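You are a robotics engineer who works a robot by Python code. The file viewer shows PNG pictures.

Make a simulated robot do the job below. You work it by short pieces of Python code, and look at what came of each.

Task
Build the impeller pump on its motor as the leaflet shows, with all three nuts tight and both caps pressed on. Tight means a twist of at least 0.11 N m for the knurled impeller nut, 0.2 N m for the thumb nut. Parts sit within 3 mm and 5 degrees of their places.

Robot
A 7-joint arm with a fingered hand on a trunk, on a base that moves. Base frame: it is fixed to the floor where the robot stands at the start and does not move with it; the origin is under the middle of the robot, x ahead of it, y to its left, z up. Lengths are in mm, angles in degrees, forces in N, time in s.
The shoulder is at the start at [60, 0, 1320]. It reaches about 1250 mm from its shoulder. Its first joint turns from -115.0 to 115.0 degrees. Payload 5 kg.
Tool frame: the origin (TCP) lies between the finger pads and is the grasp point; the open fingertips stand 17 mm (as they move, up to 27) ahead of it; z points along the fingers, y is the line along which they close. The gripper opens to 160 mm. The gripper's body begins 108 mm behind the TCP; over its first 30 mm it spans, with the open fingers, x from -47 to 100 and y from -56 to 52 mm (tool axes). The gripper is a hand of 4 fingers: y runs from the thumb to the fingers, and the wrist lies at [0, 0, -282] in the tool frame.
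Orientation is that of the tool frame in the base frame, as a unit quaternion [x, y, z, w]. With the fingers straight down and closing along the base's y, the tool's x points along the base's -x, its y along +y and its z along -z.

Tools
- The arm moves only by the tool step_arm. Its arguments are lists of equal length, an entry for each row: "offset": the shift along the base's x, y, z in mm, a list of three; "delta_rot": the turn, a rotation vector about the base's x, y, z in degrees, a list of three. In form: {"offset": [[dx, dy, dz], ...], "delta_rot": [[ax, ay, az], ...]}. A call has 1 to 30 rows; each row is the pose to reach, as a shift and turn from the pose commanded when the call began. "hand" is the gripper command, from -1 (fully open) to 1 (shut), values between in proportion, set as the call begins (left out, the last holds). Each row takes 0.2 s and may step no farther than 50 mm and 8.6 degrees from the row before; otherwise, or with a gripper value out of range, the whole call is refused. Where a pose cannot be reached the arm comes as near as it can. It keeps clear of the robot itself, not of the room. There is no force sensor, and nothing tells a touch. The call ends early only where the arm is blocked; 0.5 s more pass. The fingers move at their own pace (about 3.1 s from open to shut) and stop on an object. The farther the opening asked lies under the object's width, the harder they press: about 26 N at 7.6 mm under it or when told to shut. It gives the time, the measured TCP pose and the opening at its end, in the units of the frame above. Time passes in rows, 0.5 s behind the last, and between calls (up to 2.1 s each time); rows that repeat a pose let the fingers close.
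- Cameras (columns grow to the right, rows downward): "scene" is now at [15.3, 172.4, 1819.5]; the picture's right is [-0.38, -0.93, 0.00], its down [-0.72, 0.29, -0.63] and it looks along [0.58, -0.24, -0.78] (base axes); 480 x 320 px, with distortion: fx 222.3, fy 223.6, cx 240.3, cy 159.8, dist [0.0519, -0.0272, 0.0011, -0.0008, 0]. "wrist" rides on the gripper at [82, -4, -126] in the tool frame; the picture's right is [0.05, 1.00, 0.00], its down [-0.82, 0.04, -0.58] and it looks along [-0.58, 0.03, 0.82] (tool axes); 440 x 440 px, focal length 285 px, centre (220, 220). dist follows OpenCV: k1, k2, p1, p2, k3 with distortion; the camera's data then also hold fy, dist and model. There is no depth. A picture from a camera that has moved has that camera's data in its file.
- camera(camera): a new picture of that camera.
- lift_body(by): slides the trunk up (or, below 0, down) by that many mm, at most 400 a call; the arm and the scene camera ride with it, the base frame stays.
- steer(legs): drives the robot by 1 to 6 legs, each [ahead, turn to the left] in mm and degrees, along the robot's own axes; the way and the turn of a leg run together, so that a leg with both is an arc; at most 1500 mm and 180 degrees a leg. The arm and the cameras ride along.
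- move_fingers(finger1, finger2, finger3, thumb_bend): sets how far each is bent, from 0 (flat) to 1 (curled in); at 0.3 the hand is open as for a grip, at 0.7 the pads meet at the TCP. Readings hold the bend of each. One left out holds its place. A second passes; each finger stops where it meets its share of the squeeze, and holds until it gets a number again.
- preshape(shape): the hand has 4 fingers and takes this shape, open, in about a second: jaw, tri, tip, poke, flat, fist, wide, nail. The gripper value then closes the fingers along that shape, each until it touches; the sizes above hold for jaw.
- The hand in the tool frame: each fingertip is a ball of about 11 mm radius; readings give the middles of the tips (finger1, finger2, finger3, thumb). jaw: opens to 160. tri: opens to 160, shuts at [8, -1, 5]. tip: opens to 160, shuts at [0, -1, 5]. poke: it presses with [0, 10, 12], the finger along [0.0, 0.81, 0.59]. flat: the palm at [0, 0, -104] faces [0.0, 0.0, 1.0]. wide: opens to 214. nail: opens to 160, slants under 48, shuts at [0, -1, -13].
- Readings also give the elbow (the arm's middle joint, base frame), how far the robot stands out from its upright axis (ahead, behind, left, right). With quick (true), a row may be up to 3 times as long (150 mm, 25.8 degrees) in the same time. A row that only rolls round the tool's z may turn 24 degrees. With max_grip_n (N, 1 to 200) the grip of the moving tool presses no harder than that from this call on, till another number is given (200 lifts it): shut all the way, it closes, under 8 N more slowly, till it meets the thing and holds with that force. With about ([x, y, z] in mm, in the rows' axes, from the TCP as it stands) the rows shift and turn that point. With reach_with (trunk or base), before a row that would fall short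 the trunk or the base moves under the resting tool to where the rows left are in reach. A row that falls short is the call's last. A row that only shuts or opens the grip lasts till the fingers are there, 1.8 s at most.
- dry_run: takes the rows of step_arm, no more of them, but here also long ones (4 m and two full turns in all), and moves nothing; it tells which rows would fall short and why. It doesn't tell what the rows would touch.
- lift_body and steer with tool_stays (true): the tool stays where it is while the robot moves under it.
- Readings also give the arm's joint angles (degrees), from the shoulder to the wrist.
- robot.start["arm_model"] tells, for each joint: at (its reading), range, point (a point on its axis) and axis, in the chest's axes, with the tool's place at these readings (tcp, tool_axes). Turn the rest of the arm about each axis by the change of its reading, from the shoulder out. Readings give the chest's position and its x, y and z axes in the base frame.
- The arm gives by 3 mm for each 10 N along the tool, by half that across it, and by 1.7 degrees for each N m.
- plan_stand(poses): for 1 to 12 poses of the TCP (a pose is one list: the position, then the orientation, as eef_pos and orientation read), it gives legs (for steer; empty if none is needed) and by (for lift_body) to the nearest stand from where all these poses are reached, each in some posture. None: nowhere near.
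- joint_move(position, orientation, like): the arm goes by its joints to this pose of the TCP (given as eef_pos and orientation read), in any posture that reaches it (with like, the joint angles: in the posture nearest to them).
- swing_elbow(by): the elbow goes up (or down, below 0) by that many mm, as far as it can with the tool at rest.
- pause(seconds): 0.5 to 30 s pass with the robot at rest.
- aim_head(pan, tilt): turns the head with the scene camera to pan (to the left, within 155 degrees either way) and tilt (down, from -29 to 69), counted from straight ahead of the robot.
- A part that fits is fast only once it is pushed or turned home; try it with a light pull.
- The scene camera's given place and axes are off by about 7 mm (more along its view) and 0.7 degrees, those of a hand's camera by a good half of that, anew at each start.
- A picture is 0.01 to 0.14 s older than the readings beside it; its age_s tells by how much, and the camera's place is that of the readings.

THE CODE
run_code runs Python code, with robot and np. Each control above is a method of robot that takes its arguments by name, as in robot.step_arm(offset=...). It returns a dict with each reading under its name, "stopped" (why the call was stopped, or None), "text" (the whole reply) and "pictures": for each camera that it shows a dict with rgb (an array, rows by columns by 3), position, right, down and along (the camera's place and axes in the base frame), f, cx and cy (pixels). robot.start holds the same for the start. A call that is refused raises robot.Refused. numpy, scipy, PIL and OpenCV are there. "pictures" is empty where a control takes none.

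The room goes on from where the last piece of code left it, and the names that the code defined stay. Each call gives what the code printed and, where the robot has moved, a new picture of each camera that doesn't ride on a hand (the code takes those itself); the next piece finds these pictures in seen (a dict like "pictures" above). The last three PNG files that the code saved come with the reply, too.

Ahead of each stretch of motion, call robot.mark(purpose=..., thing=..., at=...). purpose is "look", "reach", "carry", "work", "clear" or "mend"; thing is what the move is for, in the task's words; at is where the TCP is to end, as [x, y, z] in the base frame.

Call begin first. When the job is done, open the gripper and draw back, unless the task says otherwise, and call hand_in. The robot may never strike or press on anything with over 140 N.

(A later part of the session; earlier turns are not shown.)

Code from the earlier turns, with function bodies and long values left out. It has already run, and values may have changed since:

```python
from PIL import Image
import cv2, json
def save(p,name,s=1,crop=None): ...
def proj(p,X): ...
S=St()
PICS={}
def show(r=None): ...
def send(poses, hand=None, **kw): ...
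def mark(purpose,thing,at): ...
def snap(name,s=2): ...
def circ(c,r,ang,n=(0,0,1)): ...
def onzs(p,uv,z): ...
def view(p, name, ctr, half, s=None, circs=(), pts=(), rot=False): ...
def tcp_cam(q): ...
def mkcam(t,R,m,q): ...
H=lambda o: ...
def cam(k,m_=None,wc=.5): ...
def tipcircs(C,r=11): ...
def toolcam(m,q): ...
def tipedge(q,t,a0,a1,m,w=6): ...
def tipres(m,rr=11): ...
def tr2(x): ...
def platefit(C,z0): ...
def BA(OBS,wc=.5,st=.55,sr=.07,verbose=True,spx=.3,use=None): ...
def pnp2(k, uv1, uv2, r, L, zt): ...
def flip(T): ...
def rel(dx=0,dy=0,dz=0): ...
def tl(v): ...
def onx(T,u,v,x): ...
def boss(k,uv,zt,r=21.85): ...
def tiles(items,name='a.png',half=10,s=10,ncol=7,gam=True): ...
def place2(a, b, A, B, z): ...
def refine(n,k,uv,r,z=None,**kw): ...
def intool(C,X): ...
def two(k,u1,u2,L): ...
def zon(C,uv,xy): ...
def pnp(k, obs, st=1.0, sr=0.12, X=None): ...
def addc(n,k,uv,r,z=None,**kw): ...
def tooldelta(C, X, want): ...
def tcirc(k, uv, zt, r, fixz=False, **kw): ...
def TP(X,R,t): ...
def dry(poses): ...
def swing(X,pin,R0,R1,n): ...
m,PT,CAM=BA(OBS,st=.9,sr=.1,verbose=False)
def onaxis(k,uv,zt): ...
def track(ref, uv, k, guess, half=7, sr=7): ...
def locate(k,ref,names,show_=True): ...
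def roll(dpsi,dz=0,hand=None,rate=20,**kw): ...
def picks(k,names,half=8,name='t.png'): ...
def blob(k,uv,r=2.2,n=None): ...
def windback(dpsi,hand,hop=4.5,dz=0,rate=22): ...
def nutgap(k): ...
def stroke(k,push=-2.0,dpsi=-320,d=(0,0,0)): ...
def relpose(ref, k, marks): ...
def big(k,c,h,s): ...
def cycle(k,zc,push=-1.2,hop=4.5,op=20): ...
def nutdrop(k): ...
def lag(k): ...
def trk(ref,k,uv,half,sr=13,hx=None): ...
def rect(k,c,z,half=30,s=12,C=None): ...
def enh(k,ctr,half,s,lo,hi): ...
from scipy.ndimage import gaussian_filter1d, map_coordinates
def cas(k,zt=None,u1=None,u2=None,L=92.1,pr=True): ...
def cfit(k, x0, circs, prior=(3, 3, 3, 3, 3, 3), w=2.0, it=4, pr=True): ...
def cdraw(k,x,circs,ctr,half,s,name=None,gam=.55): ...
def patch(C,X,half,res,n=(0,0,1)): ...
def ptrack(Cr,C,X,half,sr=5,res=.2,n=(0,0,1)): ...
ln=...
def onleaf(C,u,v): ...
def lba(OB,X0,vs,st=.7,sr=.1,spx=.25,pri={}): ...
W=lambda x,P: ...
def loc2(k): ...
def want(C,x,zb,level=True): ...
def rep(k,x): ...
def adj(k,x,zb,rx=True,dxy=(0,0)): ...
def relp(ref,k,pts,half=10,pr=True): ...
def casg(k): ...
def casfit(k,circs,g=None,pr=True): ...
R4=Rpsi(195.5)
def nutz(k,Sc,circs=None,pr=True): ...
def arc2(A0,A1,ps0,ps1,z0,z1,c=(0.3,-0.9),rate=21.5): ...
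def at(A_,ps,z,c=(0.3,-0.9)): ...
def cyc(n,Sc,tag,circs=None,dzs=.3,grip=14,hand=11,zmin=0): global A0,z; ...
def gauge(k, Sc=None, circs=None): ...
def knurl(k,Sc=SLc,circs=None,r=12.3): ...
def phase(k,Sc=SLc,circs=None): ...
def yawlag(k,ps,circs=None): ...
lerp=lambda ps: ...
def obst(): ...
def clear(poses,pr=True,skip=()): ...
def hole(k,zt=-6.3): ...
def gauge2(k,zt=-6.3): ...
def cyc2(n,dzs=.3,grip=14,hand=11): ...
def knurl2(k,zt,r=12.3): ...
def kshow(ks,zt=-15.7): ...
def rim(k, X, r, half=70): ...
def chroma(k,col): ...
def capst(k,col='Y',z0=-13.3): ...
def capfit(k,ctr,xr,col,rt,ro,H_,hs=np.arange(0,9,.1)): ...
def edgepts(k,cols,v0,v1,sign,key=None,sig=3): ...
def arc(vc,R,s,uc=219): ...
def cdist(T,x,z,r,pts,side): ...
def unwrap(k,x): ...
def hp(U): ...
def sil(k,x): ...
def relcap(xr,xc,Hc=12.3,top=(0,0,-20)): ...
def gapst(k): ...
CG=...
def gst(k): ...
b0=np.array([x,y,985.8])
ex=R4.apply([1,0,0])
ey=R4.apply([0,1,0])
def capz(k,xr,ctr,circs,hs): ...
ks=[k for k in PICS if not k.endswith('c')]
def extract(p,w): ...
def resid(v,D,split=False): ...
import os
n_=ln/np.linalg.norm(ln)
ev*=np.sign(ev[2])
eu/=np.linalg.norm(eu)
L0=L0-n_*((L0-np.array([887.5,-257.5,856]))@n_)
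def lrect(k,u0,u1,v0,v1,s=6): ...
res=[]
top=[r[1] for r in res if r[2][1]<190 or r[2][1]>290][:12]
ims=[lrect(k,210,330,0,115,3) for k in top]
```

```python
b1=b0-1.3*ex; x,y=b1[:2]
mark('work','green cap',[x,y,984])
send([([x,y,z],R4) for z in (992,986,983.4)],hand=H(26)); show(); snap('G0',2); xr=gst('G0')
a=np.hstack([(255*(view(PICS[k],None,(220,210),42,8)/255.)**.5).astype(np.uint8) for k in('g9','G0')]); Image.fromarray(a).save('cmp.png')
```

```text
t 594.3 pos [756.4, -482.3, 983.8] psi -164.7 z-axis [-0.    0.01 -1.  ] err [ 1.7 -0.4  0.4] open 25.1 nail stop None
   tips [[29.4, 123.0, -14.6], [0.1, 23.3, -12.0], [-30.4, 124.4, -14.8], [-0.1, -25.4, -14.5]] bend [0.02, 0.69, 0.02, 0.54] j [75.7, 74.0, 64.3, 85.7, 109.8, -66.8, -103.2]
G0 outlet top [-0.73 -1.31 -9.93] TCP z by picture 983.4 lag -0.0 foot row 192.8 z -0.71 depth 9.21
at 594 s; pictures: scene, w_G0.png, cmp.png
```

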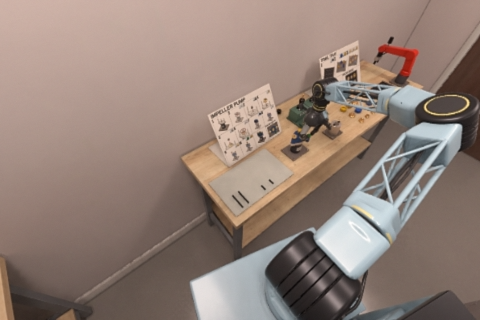

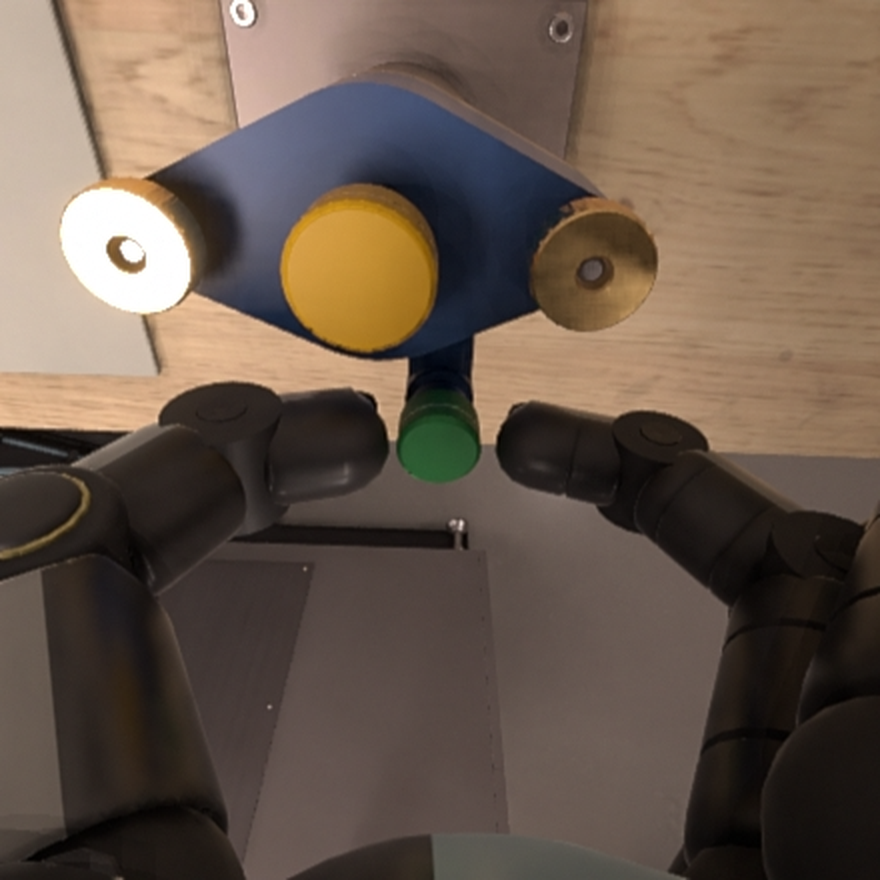

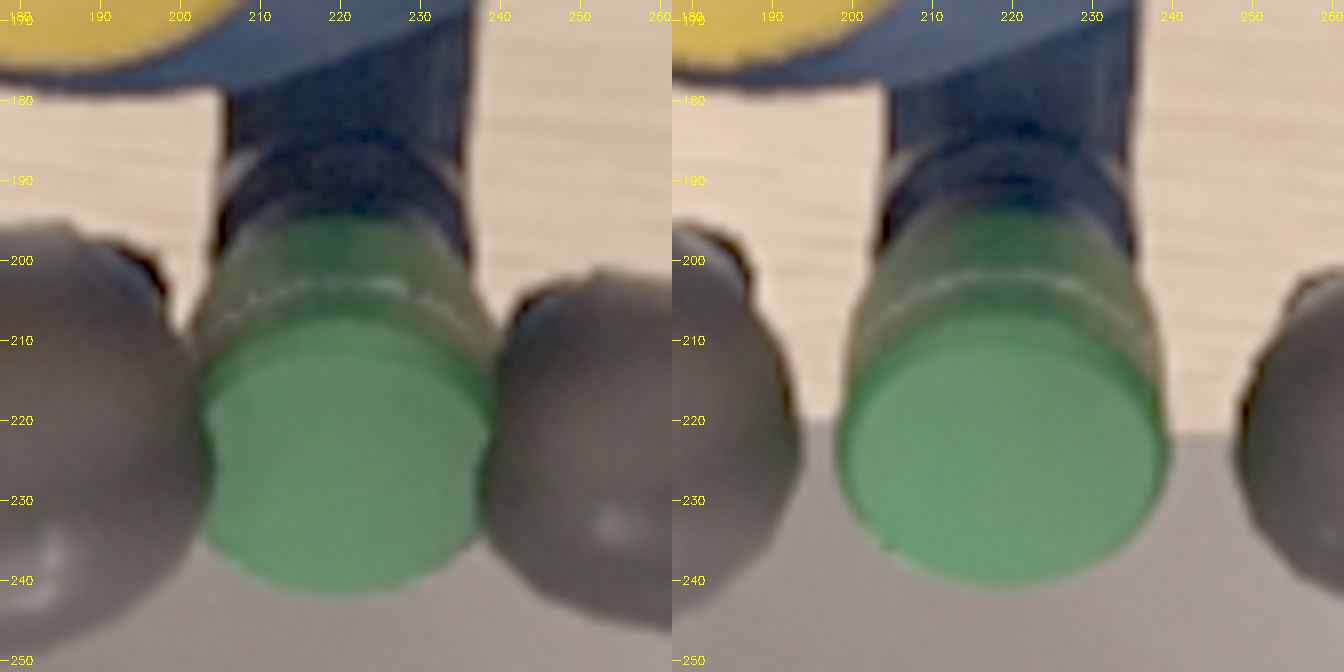

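```python
send([([x,y,983.4],R4)],hand=H(16.5),max_grip_n=10); show(); snap('G1',0); gst('G1')
if 14<S.r['opening']<19.5:
    send([([x,y,984.6],R4),([x,y,985.6],R4)]); show(); snap('G2',2); gst('G2')
    a=np.hstack([(255*(view(PICS[k],None,(220,210),42,8)/255.)**.5).astype(np.uint8) for k in('G1','G2')]); Image.fromarray(a).save('cmp.png')
```

```text
t 595.6 pos [756.5, -482.0, 983.9] psi -164.6 z-axis [-0.  0. -1.] err [ 1.8 -0.1  0.5] open 16.8 nail stop None
   tips [[30.5, 108.6, -3.6], [-0.6, 17.2, -12.3], [-30.3, 108.7, -2.3], [-0.6, -22.4, -14.9]] bend [0.15, 0.72, 0.14, 0.56] j [75.7, 74.0, 64.3, 85.7, 109.7, -66.8, -103.1]
G1 outlet top [ -0.77  -0.97 -10.38] TCP z by picture 982.9 lag -0.5 foot row 193.4 z -1.24 depth 9.14
t 596.5 pos [755.5, -481.6, 986.5] psi -164.7 z-axis [-0.  0. -1.] err [0.8 0.3 0.9] open 17.1 nail stop None
   tips [[29.7, 115.5, -6.7], [0.9, 19.0, -12.2], [-30.0, 111.9, -4.2], [-0.6, -22.4, -14.9]] bend [0.1, 0.71, 0.11, 0.56] j [75.8, 73.8, 64.3, 85.9, 109.8, -66.8, -103.1]
G2 outlet top [-0.26 -0.71 -8.58] TCP z by picture 984.7 lag -0.9 foot row 190.8 z 0.48 depth 9.06
at 597 s; pictures: scene, w_G2.png, cmp.png
```

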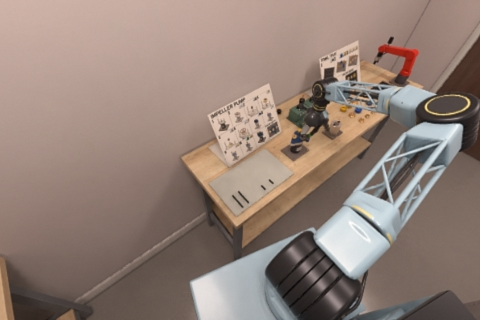

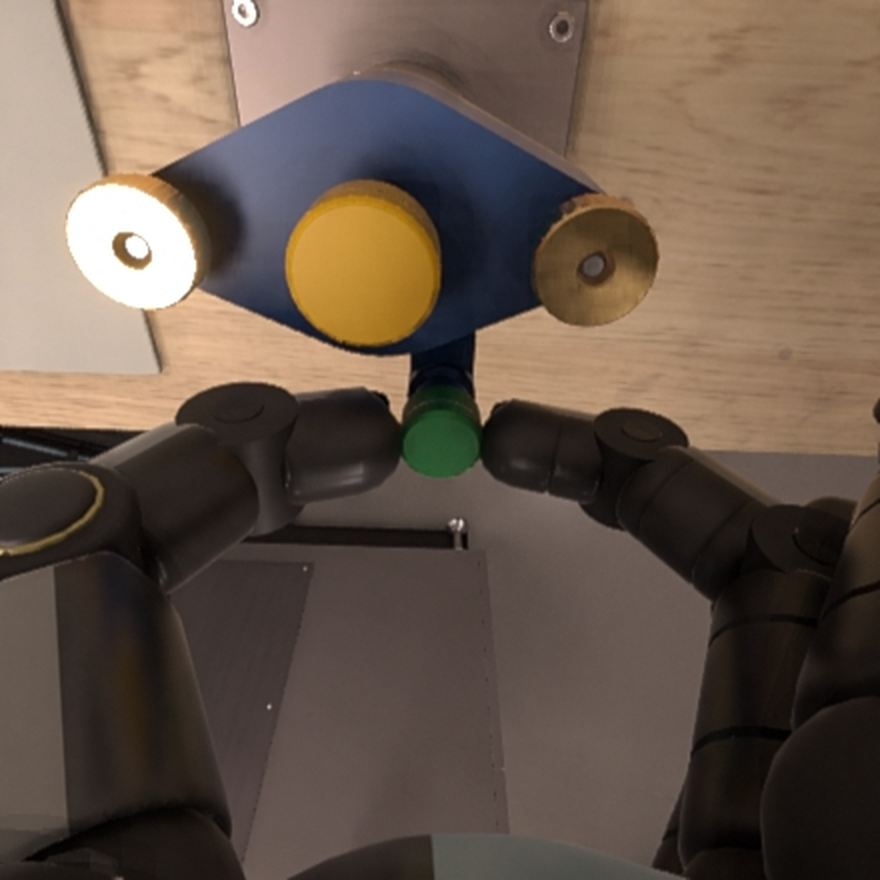

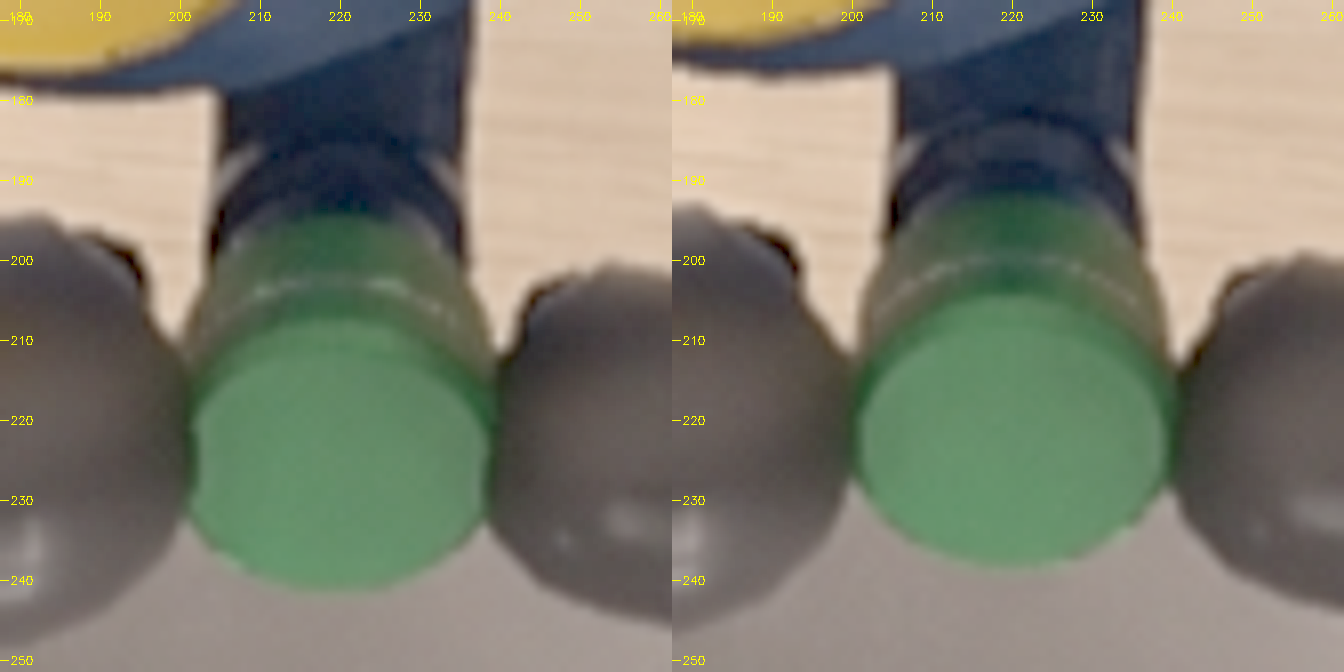

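```python
mark('work','green cap',[x,y,997])
send([([x,y,985.6],R4)],hand=H(25),max_grip_n=200); show()
send([([x,y,z],R4) for z in (993,1001,1004)]); show()
send([([x,y,1003.5],R4)],hand=1); show()
send([([x,y,1003.5],R4)]) if S.r['opening']>2 else None
snap('G3',2); xr=casfit('G3',CG[:5]); print(W(xr,[16.3,44.05,-17.5]), S.r['fingertips'], S.r['opening'])
```

```text
t 598.0 pos [755.2, -481.6, 986.8] psi -164.7 z-axis [-0.    0.01 -1.  ] err [0.5 0.3 1.2] open 23.9 nail stop None
   tips [[30.7, 123.7, -13.0], [-0.1, 22.9, -10.8], [-30.3, 123.2, -12.8], [-0.4, -25.1, -14.0]] bend [0.02, 0.69, 0.02, 0.54] j [75.9, 73.8, 64.3, 85.9, 109.8, -66.8, -103.1]
t 599.1 pos [753.8, -481.4, 1005.1] psi -164.7 z-axis [-0.  0. -1.] err [-0.9  0.5  1.1] open 24.0 nail stop None
   tips [[30.1, 125.4, -15.5], [-0.1, 22.9, -10.8], [-29.4, 124.9, -15.2], [0.1, -25.1, -12.8]] bend [0.01, 0.69, 0.02, 0.54] j [76.2, 72.5, 65.2, 86.2, 110.9, -67.8, -103.3]
t 600.6 pos [753.8, -481.6, 1004.8] psi -164.7 z-axis [-0.    0.01 -1.  ] err [-0.9  0.3  1.3] open 0.1 nail stop None
   tips [[30.1, 125.4, -15.5], [0.2, 7.9, -11.3], [-29.4, 124.9, -15.2], [0.6, -12.5, -13.9]] bend [0.01, 0.75, 0.02, 0.84] j [76.2, 72.6, 65.2, 86.1, 110.9, -67.8, -103.3]
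G3 pose [ 43.62 -16.73  23.5   -0.22  -0.63  89.22] sd [0.02 0.02 0.05 0.06 0.12 0.03] dr [ 0.03 -0.06  0.28  0.03 -0.04] res 0.20
[-0.04  0.24  5.66] [[30.1, 125.4, -15.5], [0.2, 7.9, -11.3], [-29.4, 124.9, -15.2], [0.6, -12.5, -13.9]] 0.1
at 601 s; pictures: scene, w_G3.png
```

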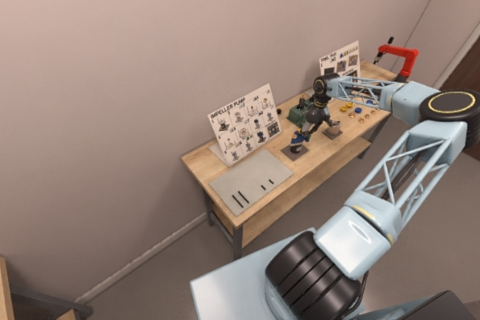

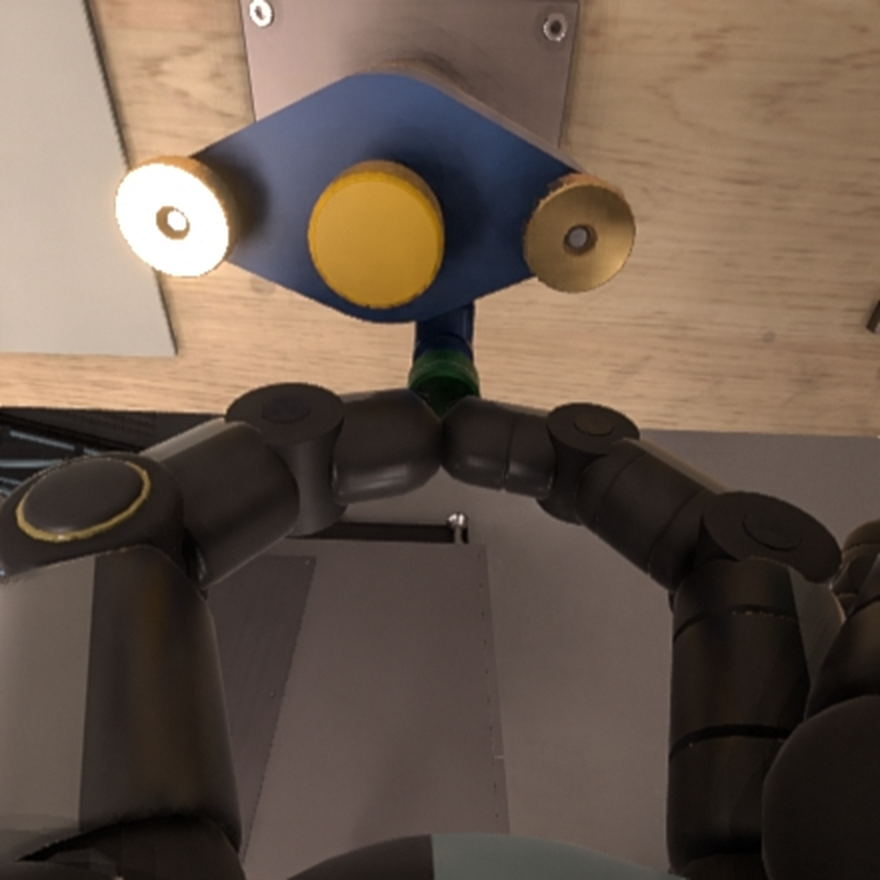

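```python
b2=S.cp+2.2*ey; x,y=b2[:2]
send([([x,y,z],R4) for z in (1000.5,998,995,991.5)]); show(); snap('G4',2)
def gst2(k):
    xr=casfit(k,CG[:5],pr=False); print(k,'cap axis in tool',np.round(W(xr,[16.3,44.05,-17.5]),2),'top over casing by foot line',capz(k,xr,(16.3,44.05),[(12.2,10.1,range(-40,41,5))],np.arange(13,22,.05)),end=' ')
    T=toolcam(m,PICS[k]); G=np.asarray(PICS[chroma(k,'G')]['rgb'])[...,0]; o=[]
    for a in np.radians(np.arange(-30,31,10)-90):
        zs=np.arange(-10,0,.02); u=proj(T,W(xr,np.stack([16.3+10.1*np.cos(a)+0*zs,44.05+10.1*np.sin(a)+0*zs,zs],1)))
        p=map_coordinates(G,[u[:,1],u[:,0]],order=1); o.append(zs[np.argmin(np.gradient(gaussian_filter1d(p,25)))])
    print('foot over casing top %.2f +- %.2f'%(-np.median(o),np.std(o)))
for k in('g8','g9','g10','g14','G0','G2','G3','G4'): gst2(k)
```

```text
t 601.9 pos [754.7, -482.9, 997.0] psi -164.7 z-axis [-0.  0. -1.] err [-0.6  1.1  5.5] open 0.1 nail stop None
   tips [[30.6, 97.7, 2.9], [-0.2, 6.5, -13.2], [-29.9, 95.3, 4.2], [0.4, -10.4, -14.7]] bend [0.24, 0.76, 0.26, 0.86] j [76.0, 73.3, 64.8, 85.6, 110.5, -67.5, -103.6]
g8 cap axis in tool [ -0.68  -0.29 -13.74] top over casing by foot line [np.float64(18.1)] foot over casing top 4.92 +- 0.74
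g9 cap axis in tool [ -1.03  -0.55 -15.25] top over casing by foot line [np.float64(17.5)] foot over casing top 4.50 +- 1.17
g10 cap axis in tool [ -1.48  -1.08 -17.58] top over casing by foot line [np.float64(17.6)] foot over casing top 4.76 +- 0.85
g14 cap axis in tool [-0.63 -0.53  1.  ] top over casing by foot line [np.float64(16.9)] foot over casing top 6.14 +- 0.89
G0 cap axis in tool [ -0.7   -1.1  -15.31] top over casing by foot line [np.float64(17.2)] foot over casing top 4.98 +- 0.72
G2 cap axis in tool [ -0.3   -0.48 -13.76] top over casing by foot line [np.float64(17.4)] foot over casing top 4.62 +- 0.76
G3 cap axis in tool [-0.04  0.24  5.66] top over casing by foot line [np.float64(17.2)] foot over casing top 6.36 +- 1.50
G4 cap axis in tool [-0.21 -2.34 -2.65] top over casing by foot line [np.float64(17.1)] foot over casing top 4.40 +- 1.21
at 602 s; pictures: scene, w_G4.png
```

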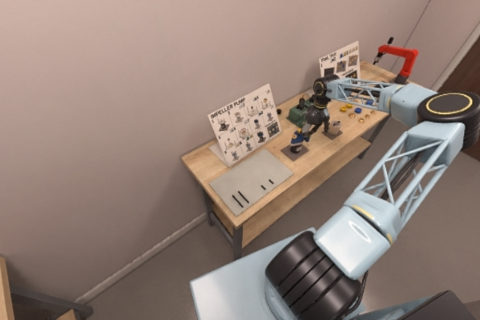

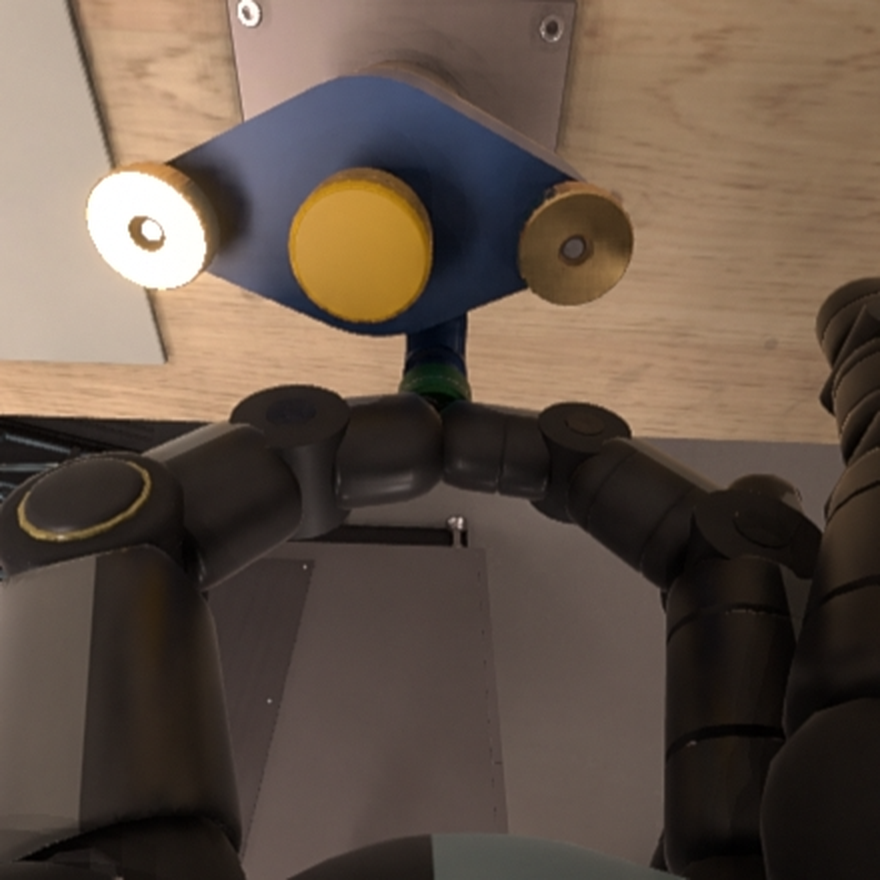

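```python
send([([x,y,z],R4) for z in (988.5,985.5)]); show(); snap('G5',2); gst2('G5')
a=np.hstack([(255*(view(PICS[k],None,(218,185),28,9)/255.)**.42).astype(np.uint8) for k in('G3','G4','G5')]); Image.fromarray(a).save('cmp.png')
```

```text
t 602.8 pos [756.6, -484.1, 995.1] psi -164.6 z-axis [-0.  0. -1.] err [ 1.3 -0.1  9.6] open 0.1 nail stop None
   tips [[30.6, 95.1, 4.5], [-0.2, 6.0, -14.2], [-29.9, 95.0, 4.7], [-0.4, -11.3, -16.4]] bend [0.27, 0.77, 0.27, 0.88] j [75.9, 73.4, 64.8, 85.5, 110.4, -67.3, -103.6]
G5 cap axis in tool [-0.37 -2.03 -3.57] top over casing by foot line [np.float64(17.0)] foot over casing top 5.70 +- 1.11
at 603 s; pictures: scene, w_G5.png, cmp.png
```

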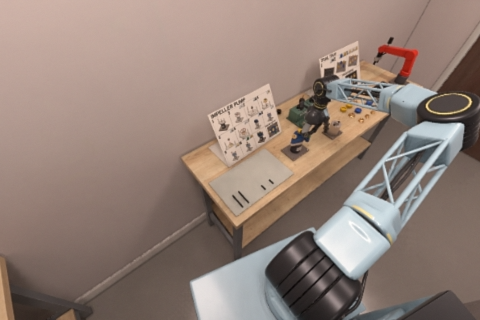

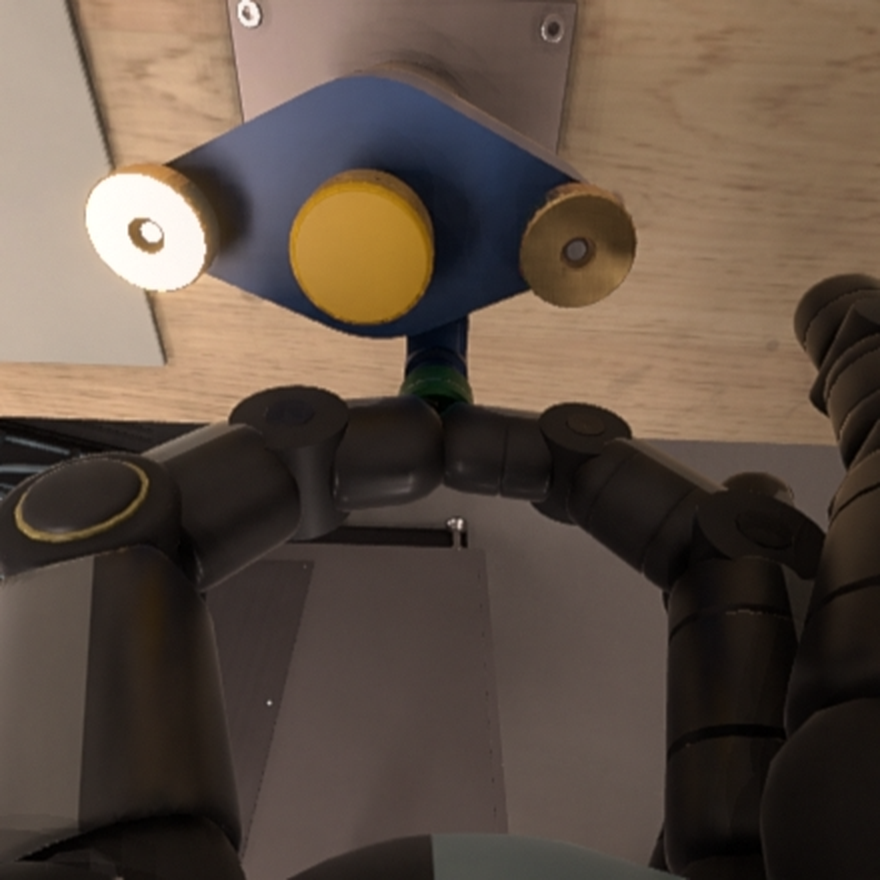

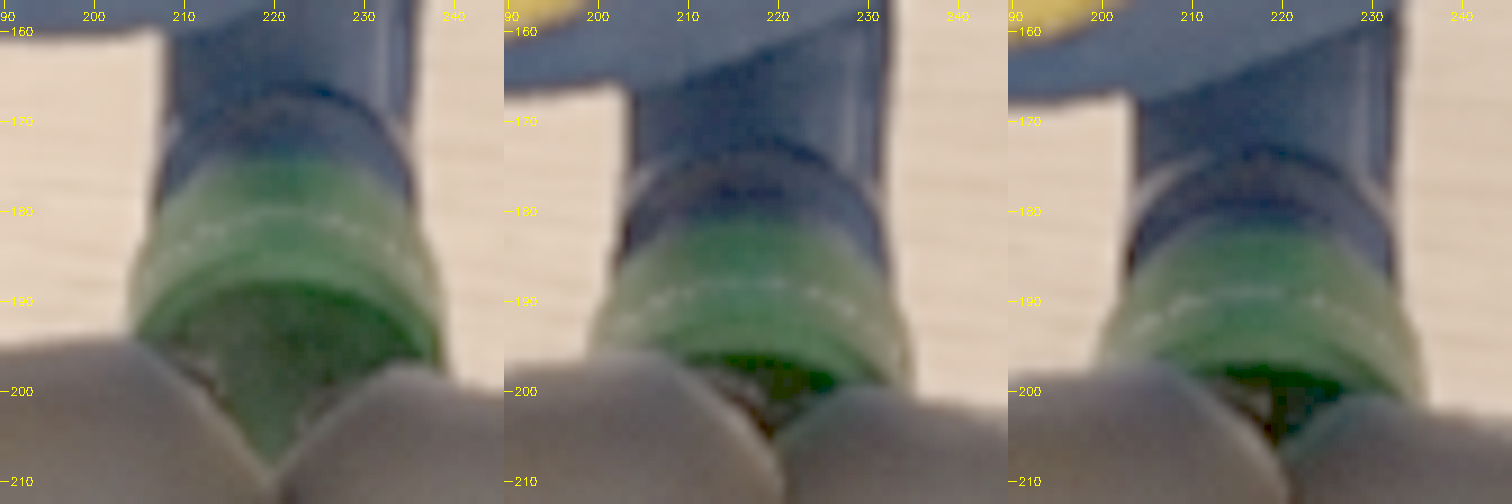

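```python
end=np.array([728,-484,1125.])
mark('clear','green cap',end)
ps=[(np.array([x,y,997.]),R4),(np.array([x,y,1014.]),R4),(np.array([x-3,y,1042.]),R4),(np.array([x-10,y,1072.]),R4),(np.array([x-18,y,1100.]),R4),(np.array([730,-484,1118.]),R4),(end,R4)]
send(ps,hand=-1,max_grip_n=200); show()
snap('F0',2)
r=robot.camera(camera='scene'); sc=r['pictures']['scene']; save(sc,'scene.png',2)
u=proj(sc,np.array([[793,-453,960.]]))[0]; view(sc,'cmp.png',u,36,12); print(u)
```

```text
t 604.7 pos [727.5, -485.4, 1126.0] psi -164.7 z-axis [-0.  0. -1.] err [-0.5 -1.4  1. ] open 159.8 nail stop None
   tips [[30.7, 124.0, -12.8], [0.3, 91.4, 5.8], [-30.2, 124.8, -14.7], [0.8, -93.1, 4.5]] bend [0.01, 0.3, 0.01, 0.3] j [81.1, 64.5, 71.4, 88.8, 117.3, -73.9, -105.8]
[301.02 136.43]
at 605 s; pictures: scene, w_F0.png, scene.png, cmp.png
```

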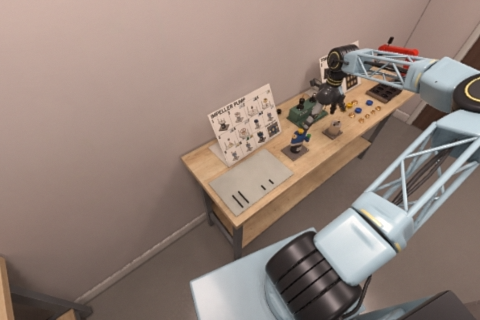

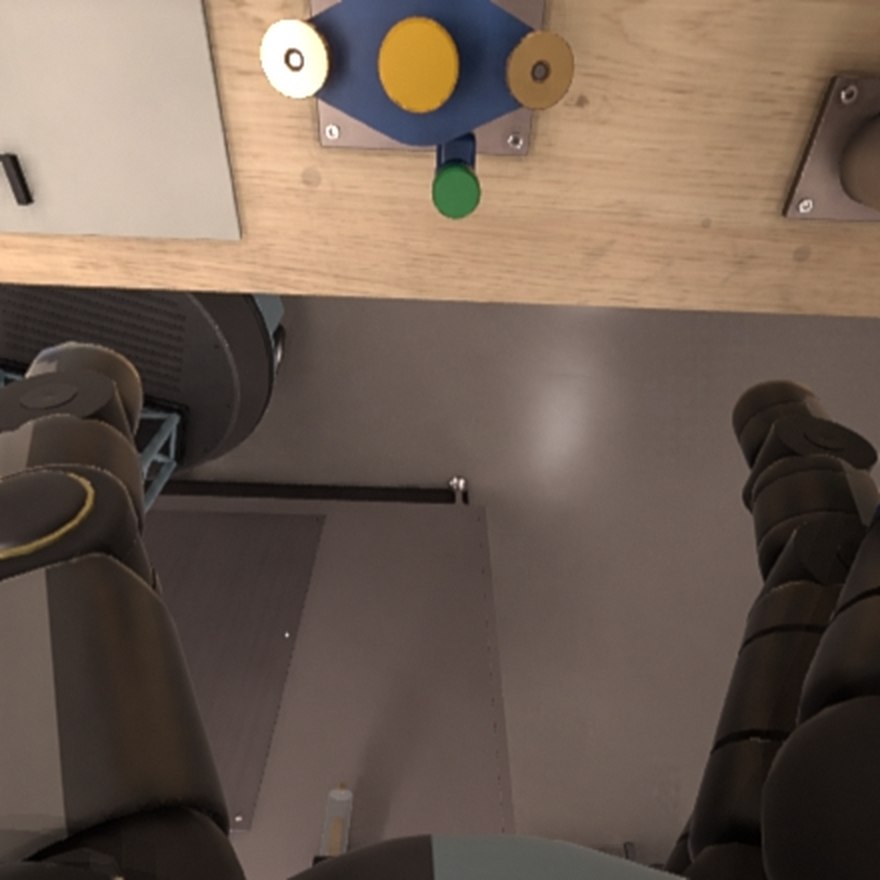

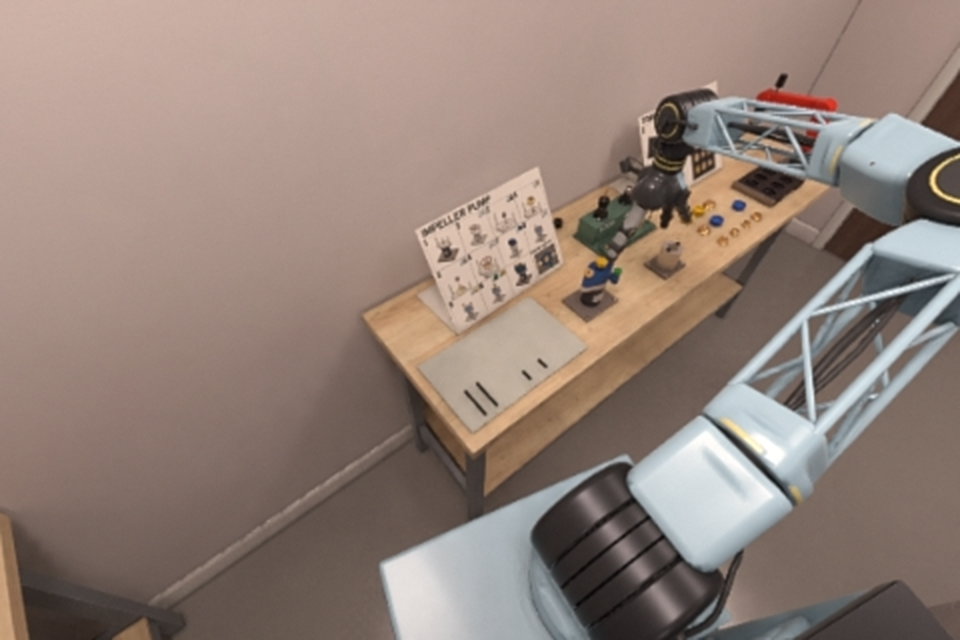

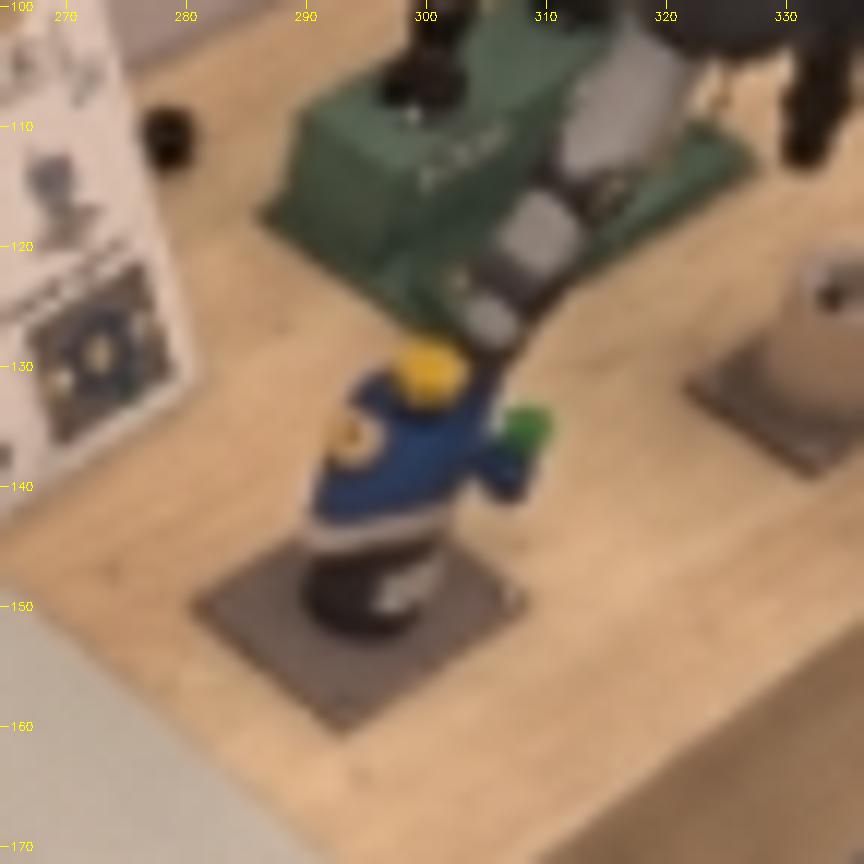

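```python
s0=robot.start['pictures']['scene']; print(s0['position'],s0['along'],sc['position'],sc['along'])
a=np.hstack([view(p_,None,(300,130),130,3) for p_ in(s0,sc)]); Image.fromarray(a).save('cmp.png')
view(PICS['F0'],'cmp2.png',(208,62),90,5);
```

```text
[  15.3  172.4 1819.5] [ 0.58 -0.24 -0.78] [ 123.9  172.1 1814.7] [ 0.58 -0.24 -0.78]
at 605 s; pictures: cmp.png, cmp2.png
```

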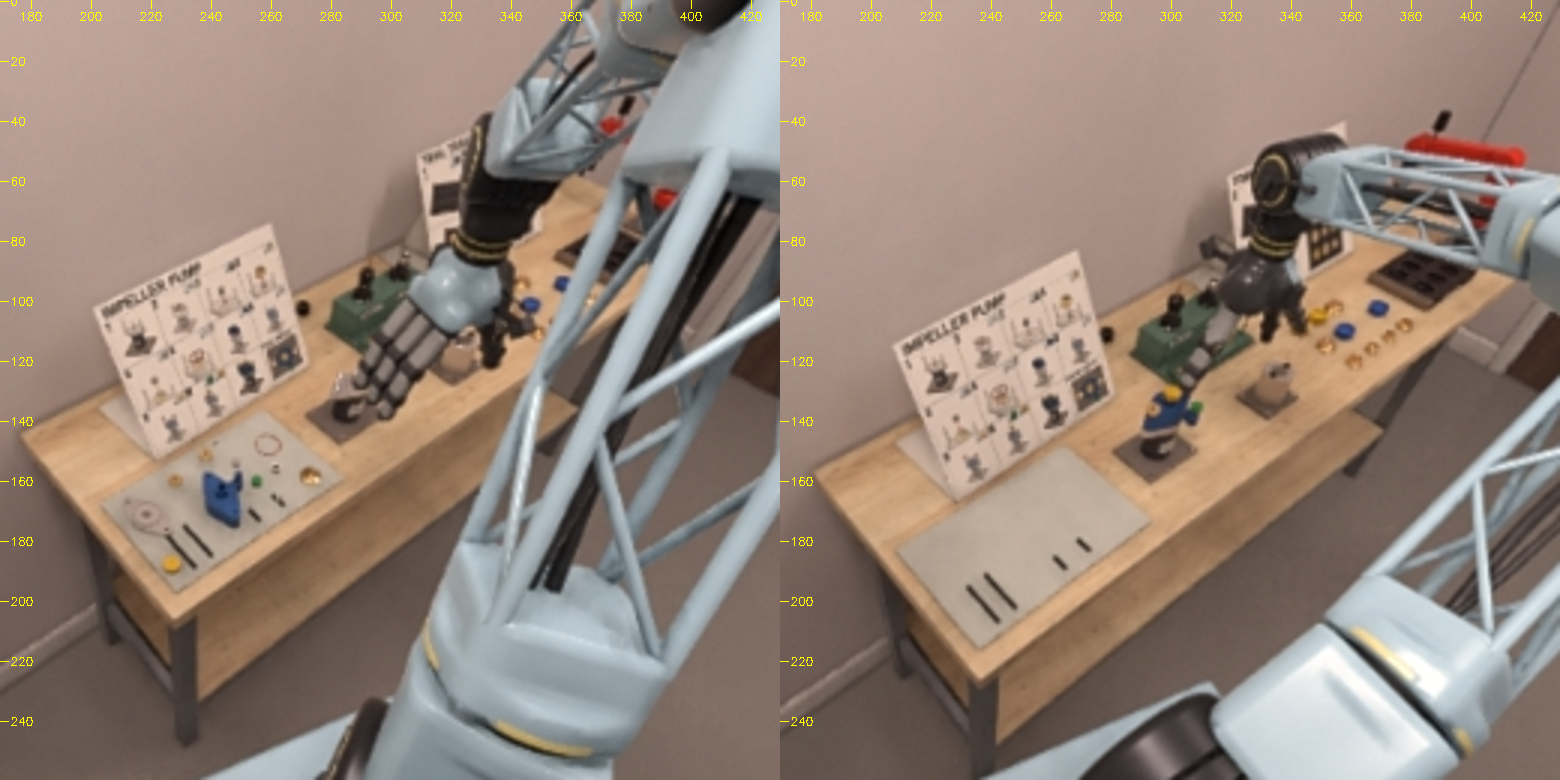

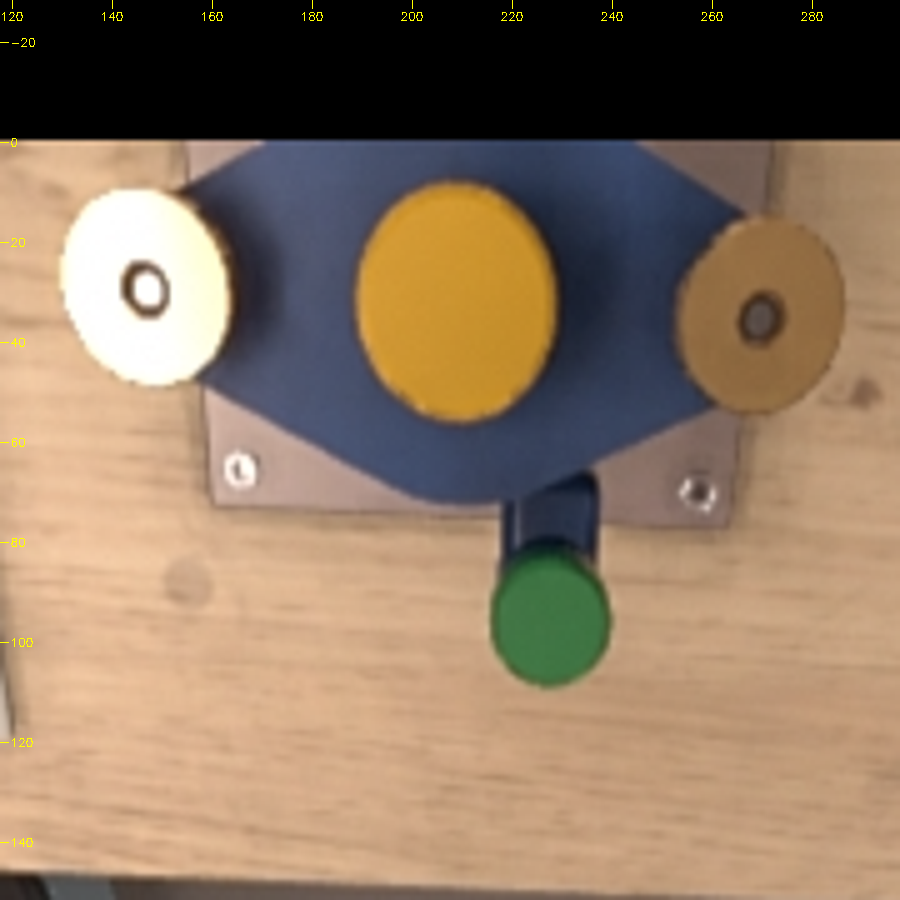

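Request:
hand_in()

```text
Handed in.
```

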